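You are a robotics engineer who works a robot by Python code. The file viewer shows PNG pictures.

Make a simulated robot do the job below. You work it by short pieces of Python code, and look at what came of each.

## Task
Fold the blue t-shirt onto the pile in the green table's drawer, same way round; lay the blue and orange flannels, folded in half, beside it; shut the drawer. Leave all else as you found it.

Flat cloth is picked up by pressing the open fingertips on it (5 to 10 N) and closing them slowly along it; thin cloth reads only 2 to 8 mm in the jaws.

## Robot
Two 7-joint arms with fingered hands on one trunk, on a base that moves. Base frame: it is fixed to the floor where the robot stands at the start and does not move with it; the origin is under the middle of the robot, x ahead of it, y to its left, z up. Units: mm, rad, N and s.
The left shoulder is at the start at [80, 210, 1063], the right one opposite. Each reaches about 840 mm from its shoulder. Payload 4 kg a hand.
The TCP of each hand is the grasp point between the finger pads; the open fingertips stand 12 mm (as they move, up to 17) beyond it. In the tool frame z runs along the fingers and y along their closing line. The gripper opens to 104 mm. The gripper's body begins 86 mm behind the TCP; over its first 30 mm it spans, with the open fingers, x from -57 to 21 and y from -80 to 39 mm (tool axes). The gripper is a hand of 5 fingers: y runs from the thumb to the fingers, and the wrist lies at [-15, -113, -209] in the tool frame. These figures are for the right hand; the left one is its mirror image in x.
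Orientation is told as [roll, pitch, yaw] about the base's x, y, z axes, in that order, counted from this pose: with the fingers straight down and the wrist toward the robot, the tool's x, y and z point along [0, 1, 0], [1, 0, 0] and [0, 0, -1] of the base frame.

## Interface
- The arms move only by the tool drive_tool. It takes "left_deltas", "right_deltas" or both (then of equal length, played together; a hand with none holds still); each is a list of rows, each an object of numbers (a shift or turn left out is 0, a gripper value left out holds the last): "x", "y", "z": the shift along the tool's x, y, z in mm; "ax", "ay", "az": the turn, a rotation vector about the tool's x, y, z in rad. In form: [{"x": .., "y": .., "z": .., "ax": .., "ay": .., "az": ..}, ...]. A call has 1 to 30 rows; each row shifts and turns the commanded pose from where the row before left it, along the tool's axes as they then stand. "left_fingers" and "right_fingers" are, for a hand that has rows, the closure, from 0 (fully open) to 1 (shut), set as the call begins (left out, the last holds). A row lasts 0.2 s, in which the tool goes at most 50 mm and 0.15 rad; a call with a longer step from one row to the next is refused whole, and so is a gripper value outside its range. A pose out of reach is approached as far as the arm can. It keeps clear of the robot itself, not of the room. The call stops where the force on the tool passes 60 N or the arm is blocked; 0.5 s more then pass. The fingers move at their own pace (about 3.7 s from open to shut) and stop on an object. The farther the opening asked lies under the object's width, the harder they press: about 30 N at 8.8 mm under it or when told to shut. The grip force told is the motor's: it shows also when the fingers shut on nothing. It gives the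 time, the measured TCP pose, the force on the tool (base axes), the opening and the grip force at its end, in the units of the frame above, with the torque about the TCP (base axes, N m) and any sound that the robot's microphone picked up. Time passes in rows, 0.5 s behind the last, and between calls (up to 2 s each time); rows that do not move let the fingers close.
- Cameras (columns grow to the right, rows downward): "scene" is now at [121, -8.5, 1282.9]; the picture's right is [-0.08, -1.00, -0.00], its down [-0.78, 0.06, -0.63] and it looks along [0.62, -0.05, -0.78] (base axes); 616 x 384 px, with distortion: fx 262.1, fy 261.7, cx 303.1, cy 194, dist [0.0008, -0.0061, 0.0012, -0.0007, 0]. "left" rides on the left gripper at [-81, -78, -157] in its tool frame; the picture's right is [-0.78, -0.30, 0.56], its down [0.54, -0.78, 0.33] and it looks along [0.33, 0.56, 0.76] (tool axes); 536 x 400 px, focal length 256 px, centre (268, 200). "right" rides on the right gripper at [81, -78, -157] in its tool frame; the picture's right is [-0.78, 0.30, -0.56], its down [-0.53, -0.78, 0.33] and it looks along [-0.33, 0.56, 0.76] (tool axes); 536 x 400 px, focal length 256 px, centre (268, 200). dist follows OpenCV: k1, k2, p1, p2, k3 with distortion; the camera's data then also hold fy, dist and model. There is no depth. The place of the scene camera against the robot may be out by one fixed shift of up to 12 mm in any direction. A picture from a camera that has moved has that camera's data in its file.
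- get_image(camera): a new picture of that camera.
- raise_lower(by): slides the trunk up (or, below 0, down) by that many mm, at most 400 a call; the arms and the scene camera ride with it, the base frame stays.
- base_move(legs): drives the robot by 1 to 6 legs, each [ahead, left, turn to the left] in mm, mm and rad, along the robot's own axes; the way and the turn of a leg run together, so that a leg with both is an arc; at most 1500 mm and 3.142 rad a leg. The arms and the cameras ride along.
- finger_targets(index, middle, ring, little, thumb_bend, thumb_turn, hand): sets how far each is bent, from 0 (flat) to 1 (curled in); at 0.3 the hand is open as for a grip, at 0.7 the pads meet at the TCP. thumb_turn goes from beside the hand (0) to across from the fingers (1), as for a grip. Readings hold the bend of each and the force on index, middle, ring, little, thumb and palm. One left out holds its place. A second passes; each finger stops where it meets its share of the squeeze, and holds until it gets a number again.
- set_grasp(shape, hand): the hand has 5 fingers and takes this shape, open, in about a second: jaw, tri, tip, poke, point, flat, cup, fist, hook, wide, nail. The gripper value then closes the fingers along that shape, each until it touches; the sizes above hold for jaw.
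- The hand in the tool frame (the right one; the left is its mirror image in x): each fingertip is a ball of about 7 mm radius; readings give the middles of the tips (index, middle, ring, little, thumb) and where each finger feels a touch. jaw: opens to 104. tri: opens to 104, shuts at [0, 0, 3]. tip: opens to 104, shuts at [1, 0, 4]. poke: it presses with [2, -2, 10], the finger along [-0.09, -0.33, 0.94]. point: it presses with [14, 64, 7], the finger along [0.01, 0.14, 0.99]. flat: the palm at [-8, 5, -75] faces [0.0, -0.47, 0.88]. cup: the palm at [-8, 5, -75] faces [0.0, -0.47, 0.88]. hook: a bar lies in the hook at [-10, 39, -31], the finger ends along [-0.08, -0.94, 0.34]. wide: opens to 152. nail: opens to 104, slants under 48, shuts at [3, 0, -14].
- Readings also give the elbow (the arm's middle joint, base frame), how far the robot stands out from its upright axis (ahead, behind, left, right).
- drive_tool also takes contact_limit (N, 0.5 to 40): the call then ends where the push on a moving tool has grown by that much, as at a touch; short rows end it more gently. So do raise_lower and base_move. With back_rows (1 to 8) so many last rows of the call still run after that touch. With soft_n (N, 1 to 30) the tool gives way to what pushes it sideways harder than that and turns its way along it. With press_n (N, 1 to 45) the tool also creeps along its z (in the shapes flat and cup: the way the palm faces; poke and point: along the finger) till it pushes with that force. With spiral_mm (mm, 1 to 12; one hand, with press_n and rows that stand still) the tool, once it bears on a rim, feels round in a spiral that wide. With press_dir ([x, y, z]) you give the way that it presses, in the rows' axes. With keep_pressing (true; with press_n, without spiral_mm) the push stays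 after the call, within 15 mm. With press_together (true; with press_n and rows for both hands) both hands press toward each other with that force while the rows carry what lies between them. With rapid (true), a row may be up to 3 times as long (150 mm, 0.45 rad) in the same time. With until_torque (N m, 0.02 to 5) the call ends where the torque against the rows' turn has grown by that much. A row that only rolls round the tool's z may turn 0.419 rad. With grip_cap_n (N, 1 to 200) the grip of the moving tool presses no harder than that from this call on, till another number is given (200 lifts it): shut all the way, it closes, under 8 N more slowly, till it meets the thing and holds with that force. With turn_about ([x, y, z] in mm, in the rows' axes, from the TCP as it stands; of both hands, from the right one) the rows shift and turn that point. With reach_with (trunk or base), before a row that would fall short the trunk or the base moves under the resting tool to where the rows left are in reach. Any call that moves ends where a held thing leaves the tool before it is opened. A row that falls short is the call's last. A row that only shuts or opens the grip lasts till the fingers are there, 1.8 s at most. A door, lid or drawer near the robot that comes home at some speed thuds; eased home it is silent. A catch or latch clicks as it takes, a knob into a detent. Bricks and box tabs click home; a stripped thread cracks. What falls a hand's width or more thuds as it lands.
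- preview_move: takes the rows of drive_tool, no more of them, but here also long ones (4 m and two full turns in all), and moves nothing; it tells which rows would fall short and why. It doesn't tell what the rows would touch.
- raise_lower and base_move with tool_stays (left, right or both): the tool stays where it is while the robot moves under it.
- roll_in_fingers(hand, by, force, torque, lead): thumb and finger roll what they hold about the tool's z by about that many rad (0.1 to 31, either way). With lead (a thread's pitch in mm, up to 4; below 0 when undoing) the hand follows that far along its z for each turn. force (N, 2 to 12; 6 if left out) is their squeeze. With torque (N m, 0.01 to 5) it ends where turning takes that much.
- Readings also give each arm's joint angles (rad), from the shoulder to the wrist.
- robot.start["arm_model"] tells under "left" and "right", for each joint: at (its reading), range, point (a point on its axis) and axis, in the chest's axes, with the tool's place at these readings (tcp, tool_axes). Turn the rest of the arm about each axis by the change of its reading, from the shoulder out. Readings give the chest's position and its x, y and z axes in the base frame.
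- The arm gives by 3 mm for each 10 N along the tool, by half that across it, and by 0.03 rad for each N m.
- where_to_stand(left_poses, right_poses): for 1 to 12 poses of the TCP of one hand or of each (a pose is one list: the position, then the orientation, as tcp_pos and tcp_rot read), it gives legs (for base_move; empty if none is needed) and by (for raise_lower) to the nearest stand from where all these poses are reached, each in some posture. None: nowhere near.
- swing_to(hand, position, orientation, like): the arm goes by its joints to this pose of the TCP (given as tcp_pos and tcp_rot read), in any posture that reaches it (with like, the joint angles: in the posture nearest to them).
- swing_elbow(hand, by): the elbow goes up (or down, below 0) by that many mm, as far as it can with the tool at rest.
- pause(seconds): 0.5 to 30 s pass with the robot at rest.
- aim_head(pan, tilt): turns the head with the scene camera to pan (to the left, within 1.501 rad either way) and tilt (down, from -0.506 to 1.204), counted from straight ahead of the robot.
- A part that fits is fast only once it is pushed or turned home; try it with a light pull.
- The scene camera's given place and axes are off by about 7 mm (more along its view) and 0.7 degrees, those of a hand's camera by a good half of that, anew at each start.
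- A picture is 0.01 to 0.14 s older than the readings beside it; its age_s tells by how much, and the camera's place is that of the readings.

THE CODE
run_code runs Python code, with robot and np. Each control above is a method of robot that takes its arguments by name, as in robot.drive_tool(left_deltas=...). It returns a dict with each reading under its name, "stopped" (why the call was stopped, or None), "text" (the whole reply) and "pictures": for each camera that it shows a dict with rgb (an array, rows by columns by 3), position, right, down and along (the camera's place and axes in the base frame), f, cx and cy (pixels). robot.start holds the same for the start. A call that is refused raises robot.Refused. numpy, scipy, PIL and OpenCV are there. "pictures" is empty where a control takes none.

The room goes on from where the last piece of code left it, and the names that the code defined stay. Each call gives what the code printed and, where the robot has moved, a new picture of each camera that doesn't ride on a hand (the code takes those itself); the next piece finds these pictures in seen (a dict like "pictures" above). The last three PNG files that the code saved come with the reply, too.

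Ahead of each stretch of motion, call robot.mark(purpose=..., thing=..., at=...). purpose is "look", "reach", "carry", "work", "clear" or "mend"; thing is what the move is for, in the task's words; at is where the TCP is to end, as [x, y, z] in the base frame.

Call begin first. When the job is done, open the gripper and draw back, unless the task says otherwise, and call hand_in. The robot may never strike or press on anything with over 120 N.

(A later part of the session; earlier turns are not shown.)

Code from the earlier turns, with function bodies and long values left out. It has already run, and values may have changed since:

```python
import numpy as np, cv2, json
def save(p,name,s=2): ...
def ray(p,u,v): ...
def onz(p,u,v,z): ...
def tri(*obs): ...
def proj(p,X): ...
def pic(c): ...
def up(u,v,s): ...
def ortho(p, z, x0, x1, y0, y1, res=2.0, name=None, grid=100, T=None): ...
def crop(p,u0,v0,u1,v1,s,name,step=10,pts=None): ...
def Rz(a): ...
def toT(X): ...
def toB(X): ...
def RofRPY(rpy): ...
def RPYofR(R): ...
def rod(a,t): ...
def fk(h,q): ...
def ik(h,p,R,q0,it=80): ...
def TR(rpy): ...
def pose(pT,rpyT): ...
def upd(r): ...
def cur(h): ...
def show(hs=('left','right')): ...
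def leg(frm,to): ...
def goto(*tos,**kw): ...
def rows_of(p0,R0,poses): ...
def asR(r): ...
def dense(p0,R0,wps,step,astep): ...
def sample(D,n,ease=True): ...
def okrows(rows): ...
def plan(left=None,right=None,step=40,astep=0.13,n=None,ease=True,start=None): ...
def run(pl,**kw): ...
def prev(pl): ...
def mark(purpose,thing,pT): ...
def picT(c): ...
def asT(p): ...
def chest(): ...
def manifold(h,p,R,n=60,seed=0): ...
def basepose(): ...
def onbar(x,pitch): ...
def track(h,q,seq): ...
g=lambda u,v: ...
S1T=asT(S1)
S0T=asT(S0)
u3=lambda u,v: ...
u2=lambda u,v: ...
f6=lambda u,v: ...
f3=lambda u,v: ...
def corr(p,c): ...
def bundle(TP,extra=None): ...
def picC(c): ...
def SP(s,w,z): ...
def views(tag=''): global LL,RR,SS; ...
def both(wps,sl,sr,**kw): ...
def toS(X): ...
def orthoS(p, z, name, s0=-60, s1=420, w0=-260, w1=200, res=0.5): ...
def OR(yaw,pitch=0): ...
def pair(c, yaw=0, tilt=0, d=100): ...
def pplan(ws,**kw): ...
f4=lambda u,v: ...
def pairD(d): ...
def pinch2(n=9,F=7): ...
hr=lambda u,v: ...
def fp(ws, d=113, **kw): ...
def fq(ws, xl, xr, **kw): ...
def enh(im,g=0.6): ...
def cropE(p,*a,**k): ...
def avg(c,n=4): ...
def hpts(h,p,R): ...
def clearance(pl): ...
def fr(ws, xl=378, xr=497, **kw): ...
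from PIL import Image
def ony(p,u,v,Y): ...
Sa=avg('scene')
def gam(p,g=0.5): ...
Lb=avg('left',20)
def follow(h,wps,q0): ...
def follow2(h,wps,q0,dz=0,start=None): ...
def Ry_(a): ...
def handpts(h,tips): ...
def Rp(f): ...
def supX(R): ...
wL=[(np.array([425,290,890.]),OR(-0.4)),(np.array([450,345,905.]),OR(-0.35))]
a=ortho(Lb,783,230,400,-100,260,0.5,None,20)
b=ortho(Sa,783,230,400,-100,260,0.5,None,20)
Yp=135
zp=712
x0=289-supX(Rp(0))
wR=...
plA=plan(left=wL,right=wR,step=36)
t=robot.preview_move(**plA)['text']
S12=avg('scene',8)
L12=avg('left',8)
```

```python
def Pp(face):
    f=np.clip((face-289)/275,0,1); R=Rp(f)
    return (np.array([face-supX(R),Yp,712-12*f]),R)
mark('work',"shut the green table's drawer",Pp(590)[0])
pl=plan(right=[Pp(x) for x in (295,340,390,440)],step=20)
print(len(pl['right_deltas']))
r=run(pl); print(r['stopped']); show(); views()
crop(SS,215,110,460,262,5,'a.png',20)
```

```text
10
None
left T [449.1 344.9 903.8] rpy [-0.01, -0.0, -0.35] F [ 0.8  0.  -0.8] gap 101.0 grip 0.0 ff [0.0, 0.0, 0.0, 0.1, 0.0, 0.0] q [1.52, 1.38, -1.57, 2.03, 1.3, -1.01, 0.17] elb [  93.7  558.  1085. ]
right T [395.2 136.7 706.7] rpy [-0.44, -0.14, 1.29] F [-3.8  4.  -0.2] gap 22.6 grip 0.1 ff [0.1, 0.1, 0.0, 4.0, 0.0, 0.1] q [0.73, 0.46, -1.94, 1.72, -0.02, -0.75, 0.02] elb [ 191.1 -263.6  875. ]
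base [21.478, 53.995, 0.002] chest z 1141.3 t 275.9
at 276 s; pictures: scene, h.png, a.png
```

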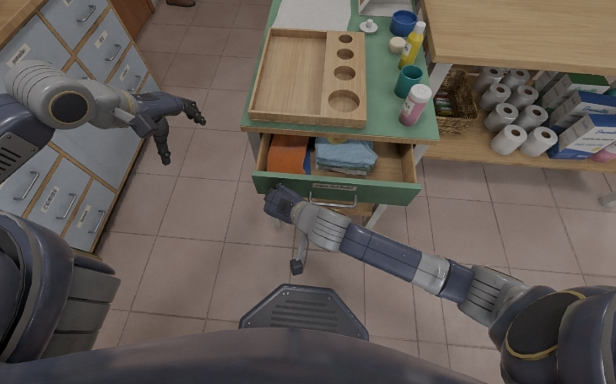

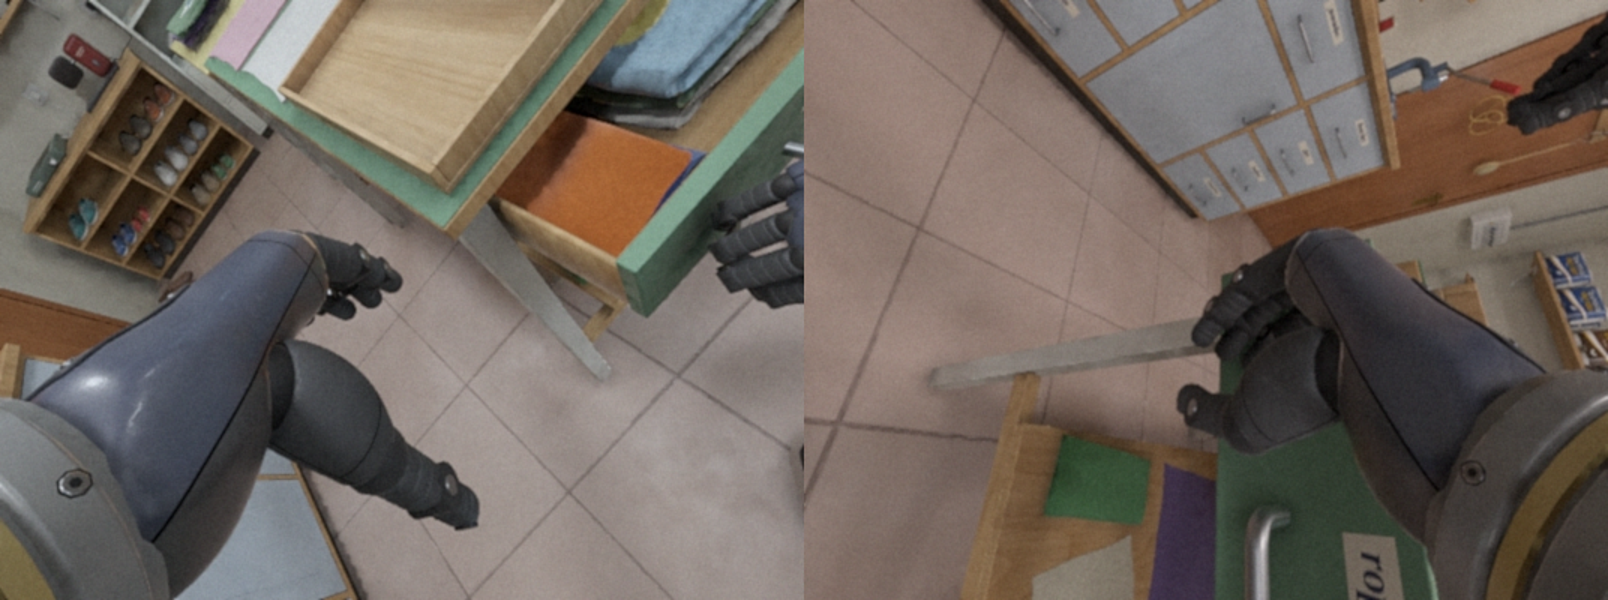

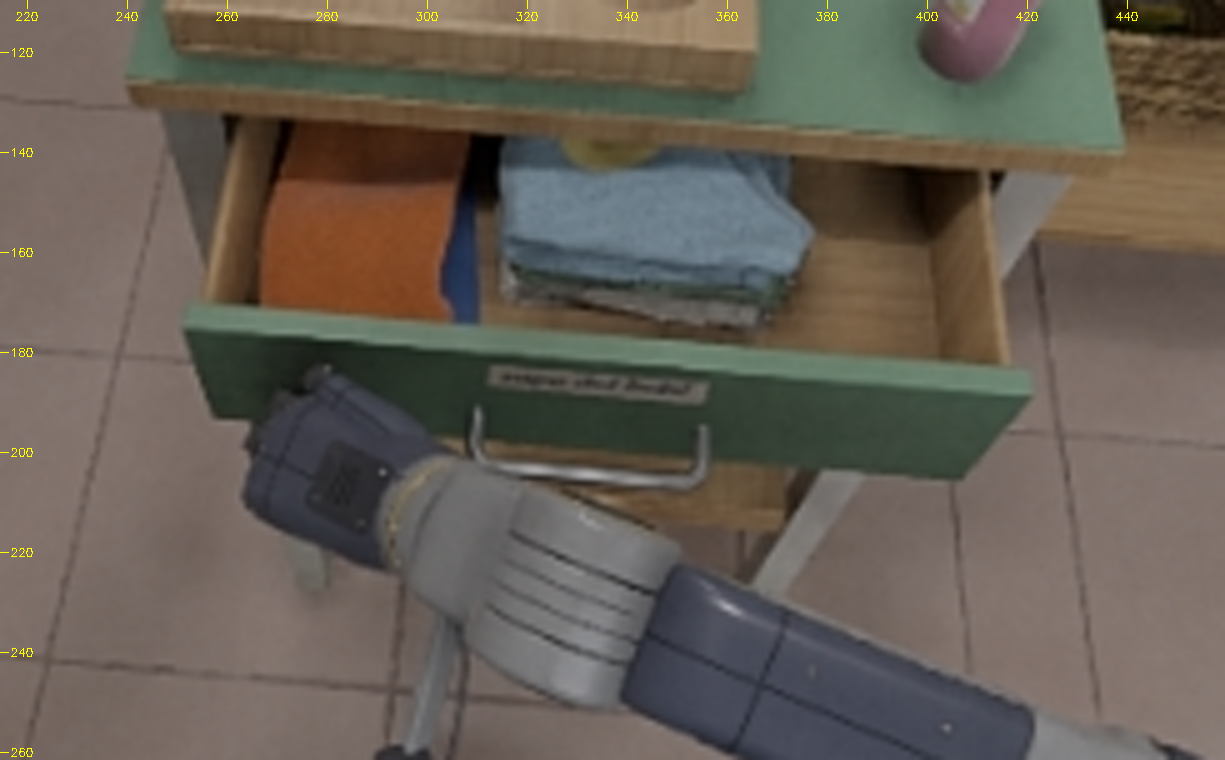

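```python
pl=plan(right=[Pp(x) for x in (480,525,564)],step=20)
r=run(pl); print(r['stopped']); show()
if not r['stopped']:
    p,R=cur('right'); d=R.T@np.array([4.,0,0])
    r=upd(robot.drive_tool(right_deltas=[dict(x=d[0],y=d[1],z=d[2])]*12,contact_limit=8)); print(r['text'][:400]); show()
views(); crop(SS,215,90,460,230,5,'a.png',20)
```

```text
None
left T [449.  345.  903.8] rpy [-0.01, -0.0, -0.35] F [ 0.7  0.  -0.9] gap 101.0 grip 0.2 ff [0.0, 0.0, 0.0, 0.0, 0.0, 0.0] q [1.52, 1.38, -1.57, 2.03, 1.3, -1.01, 0.17] elb [  92.8  557.9 1085. ]
right T [528.6 134.2 700. ] rpy [-0.63, -0.29, 1.2] F [-5.3  2.6 -0.2] gap 22.6 grip 0.1 ff [0.1, 0.1, 0.1, 3.8, 0.0, 0.0] q [0.42, 0.4, -1.44, 1.36, -0.3, -0.43, 0.12] elb [ 198.1 -222.8  865. ]
base [21.657, 54.128, 0.002] chest z 1141.3 t 277.9
STOPPED: stopped in row 9 (right hand): the force on the tool changed by as much as was asked; the commanded pose now lies on the row's line, as far along as the tool got
t: 280.2
left_tcp_pos: [502.3, 260.6, 903.9]
left_tcp_rot: [-0.005, -0.004, -0.529]
left_force: [0.3, 0.2, -1.0]
left_wrist_torque: [-0.05, -0.06, -0.01]
left_finger_gap: 101.0
left_grip_force: 0.1
left_shape: jaw
left_bend: [0.32, 0.3, 0.3, 0.3, 0.33, 0.97]
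left_finger forces: [0.0, 0.1, 0.1, 0.1, 0.0, 0.0]
left_fingertips: [[-6.6, 57.7, 3.2], [11.2, 59.2, 4.8], [27.7, 59.1, 0.3], [42.9, 57.5, -1
left T [448.9 344.5 903.9] rpy [-0.01, -0.0, -0.35] F [ 0.3  0.2 -1. ] gap 101.0 grip 0.1 ff [0.0, 0.1, 0.1, 0.1, 0.0, 0.0] q [1.52, 1.38, -1.57, 2.03, 1.3, -1.01, 0.17] elb [  93.7  558.  1085. ]
right T [553.9 133.9 701.2] rpy [-0.64, -0.29, 1.2] F [-8.6  0.2  0.3] gap 22.4 grip 0.0 ff [0.0, 0.0, 0.0, 6.5, 0.0, 0.0] q [0.34, 0.47, -1.38, 1.28, -0.28, -0.39, 0.15] elb [ 217.8 -219.3  872. ]
base [21.252, 53.548, 0.002] chest z 1141.3 t 280.2
at 280 s; pictures: scene, h.png, a.png
```

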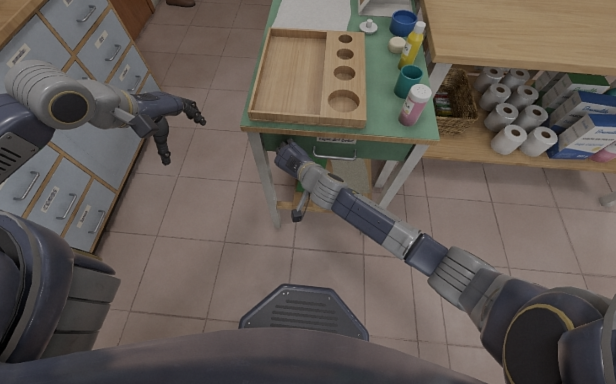

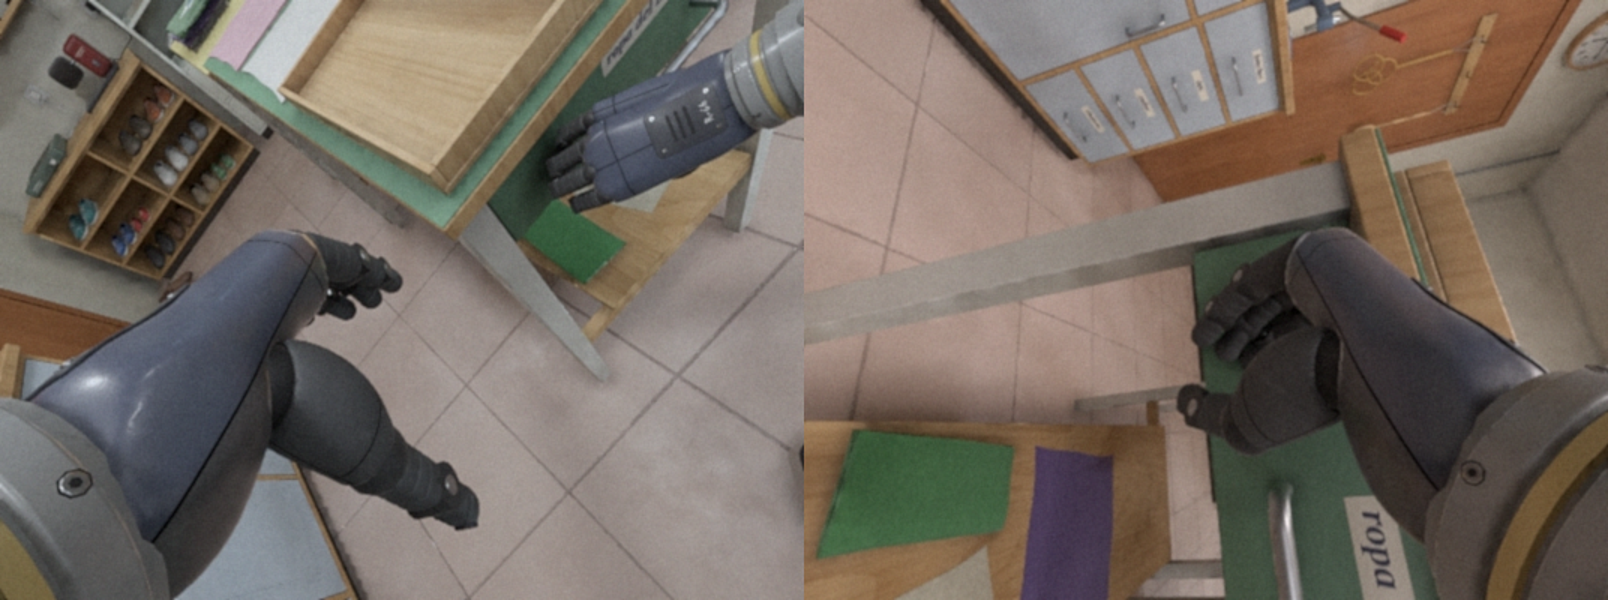

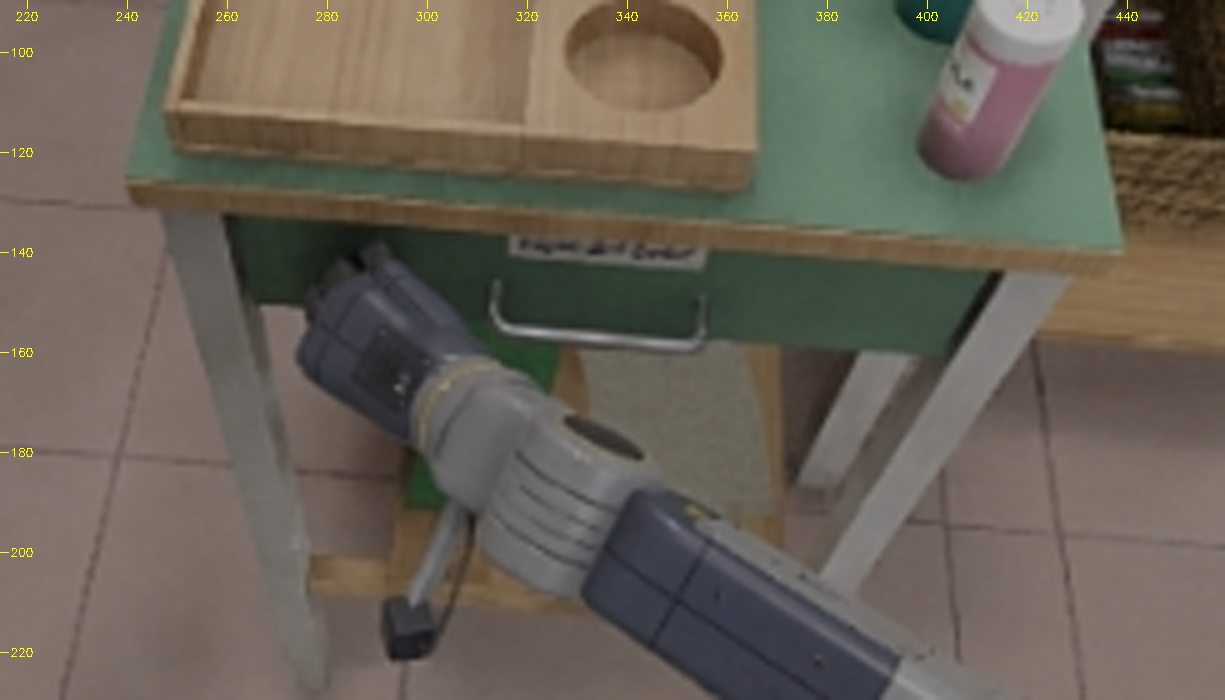

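```python
S13=avg('scene',8); L13=avg('left',8); R13=avg('right',8)
def ref(p): return p
ims=[]
for nm in ('S0T','S1T','S7c','S8','S10','S11'):
    p=globals()[nm]; print(nm,np.round(p['position']),np.round(p['along'],2))
for p in (S0T,S1T,S13):
    a=ortho(p,725,480,680,-260,300,0.8,None,20); b=ortho(p,808,520,720,-260,300,0.8,None,20); ims.append(np.hstack([a,b]))
Image.fromarray(np.vstack(ims)).save('a.png')
```

```text
S0T [ 121.   13. 1283.] [ 0.6  0.1 -0.8]
S1T [ 120.  -53. 1311.] [ 0.7 -0.5 -0.6]
S7c [ 106. -518. 1469.] [ 0.7 -0.  -0.8]
S8 [ 670. -615. 1462.] [ 0.6 -0.  -0.8]
S10 [ 115.  -58. 1351.] [ 0.5 -0.  -0.9]
S11 [ 116.   48. 1338.] [ 0.5  0.  -0.9]
at 280 s; pictures: a.png
```

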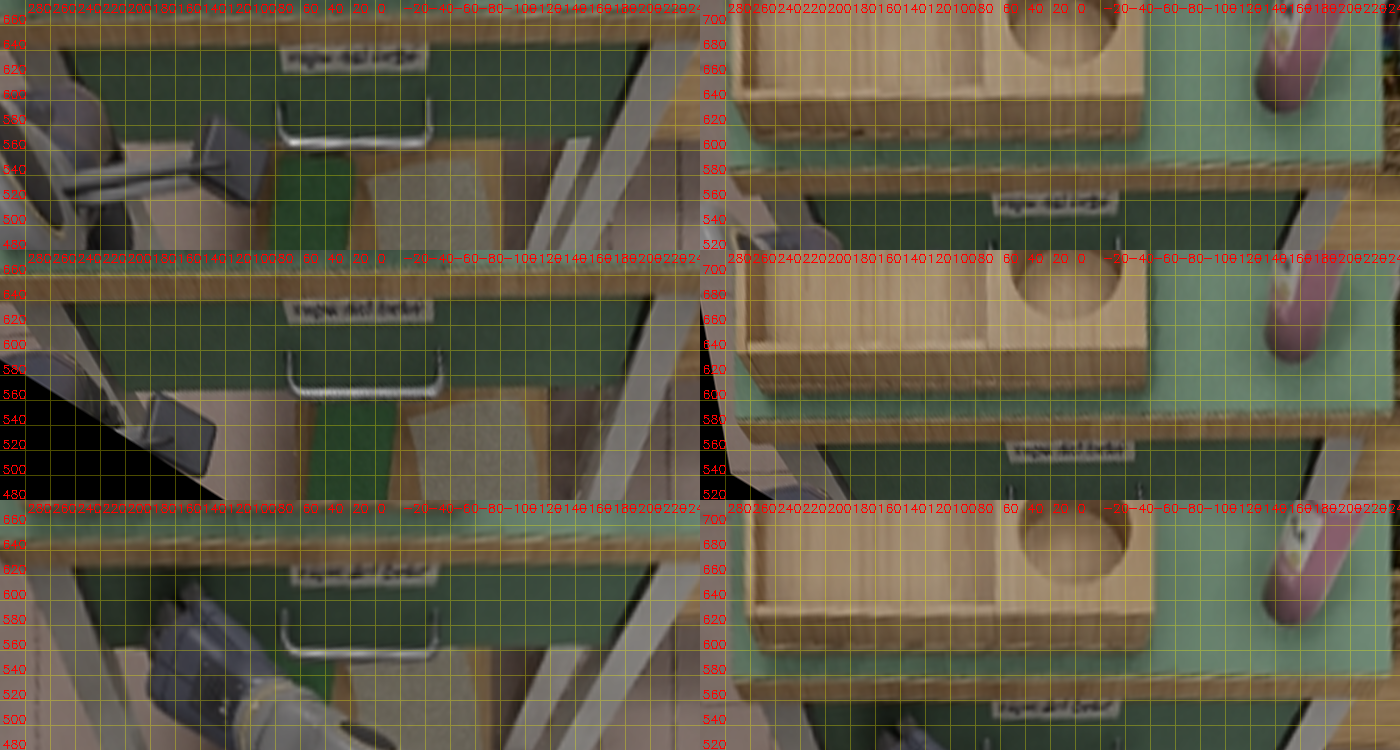

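```python
p,R=cur('right')
w=[(p+np.array([-55,-8,4.]),R),(np.array([415,-10,770.]),OR(0.95,-0.3))]
pl=plan(right=w,step=24)
t=robot.preview_move(**pl)['text']; print(len(pl['right_deltas']),t.split('\n')[0])
if t.startswith('every row'):
    mark('clear',"the green table's drawer",w[-1][0])
    r=run(pl,right_fingers=0.0); print(r['stopped']); show()
    S14=avg('scene',6)
    ims=[np.hstack([ortho(p,725,480,680,-260,300,0.8,None,20),ortho(p,808,520,720,-260,300,0.8,None,20)]) for p in (S0T,S14)]
    Image.fromarray(np.vstack(ims)).save('a.png')
    Image.fromarray(np.hstack([ortho(p,808,540,1300,-320,340,1.0,None,100) for p in (S0T,S14)])).save('b.png')
    views()
```

```text
11 every row is in reach
None
left T [449.4 344.3 903.8] rpy [-0.01, -0.0, -0.35] F [ 1.2 -0.2 -0.8] gap 101.0 grip 0.0 ff [0.0, 0.0, 0.1, 0.1, 0.0, 0.0] q [1.52, 1.38, -1.57, 2.03, 1.3, -1.01, 0.17] elb [  92.8  557.9 1085. ]
right T [417.6 -11.2 771.4] rpy [0.01, -0.29, 0.94] F [-3.   2.   1.3] gap 99.0 grip 0.0 ff [0.0, 0.1, 0.0, 0.1, 0.0, 0.0] q [1.2, 1.06, -2.13, 1.94, 0.78, -0.37, 0.12] elb [ 183.  -412.3 1005. ]
base [22.145, 53.098, 0.002] chest z 1141.3 t 282.9
at 283 s; pictures: scene, a.png, b.png, h.png
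```

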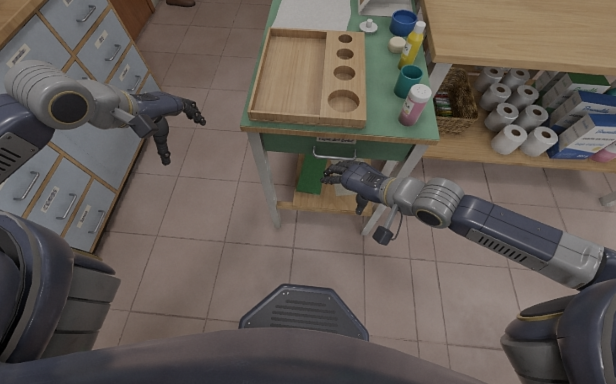

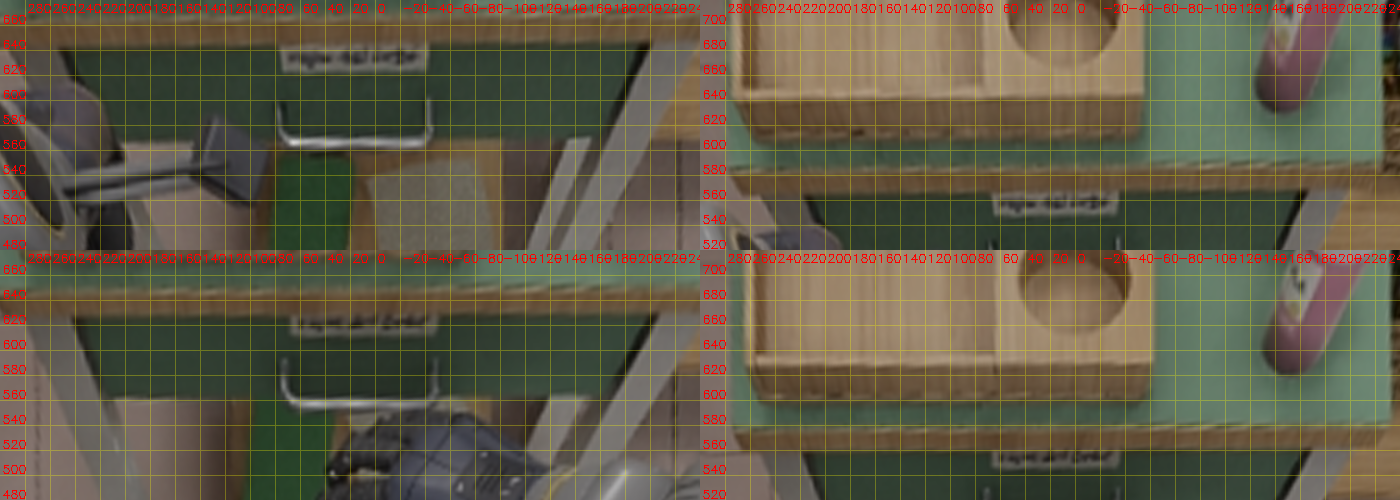

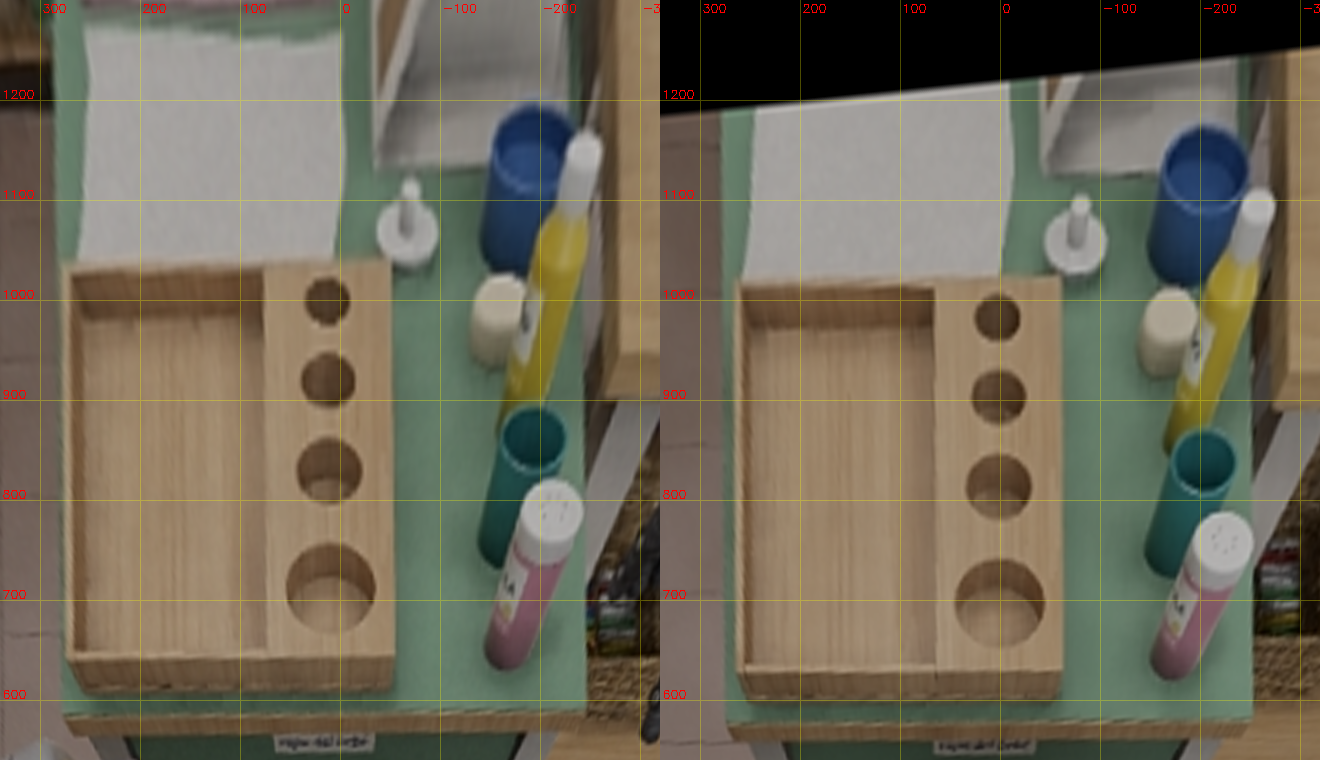

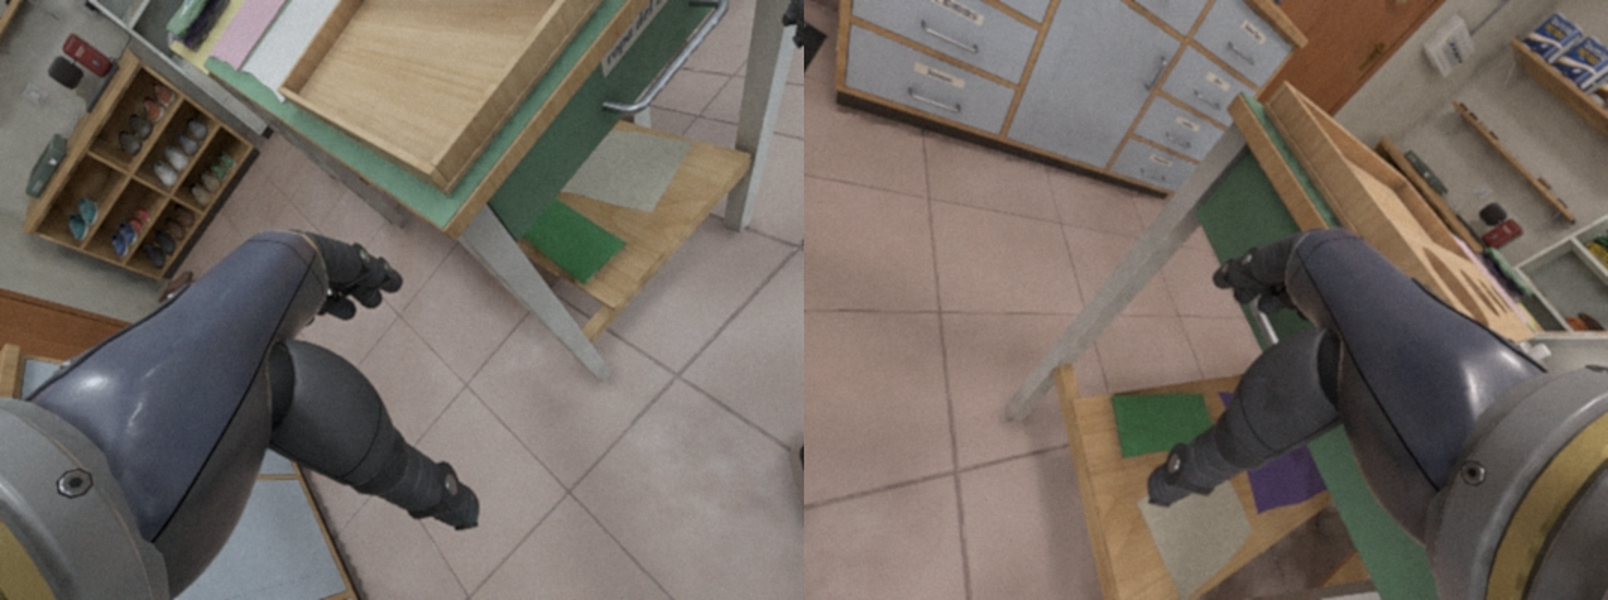

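Request:
hand_in()

```text
Handed in.
```

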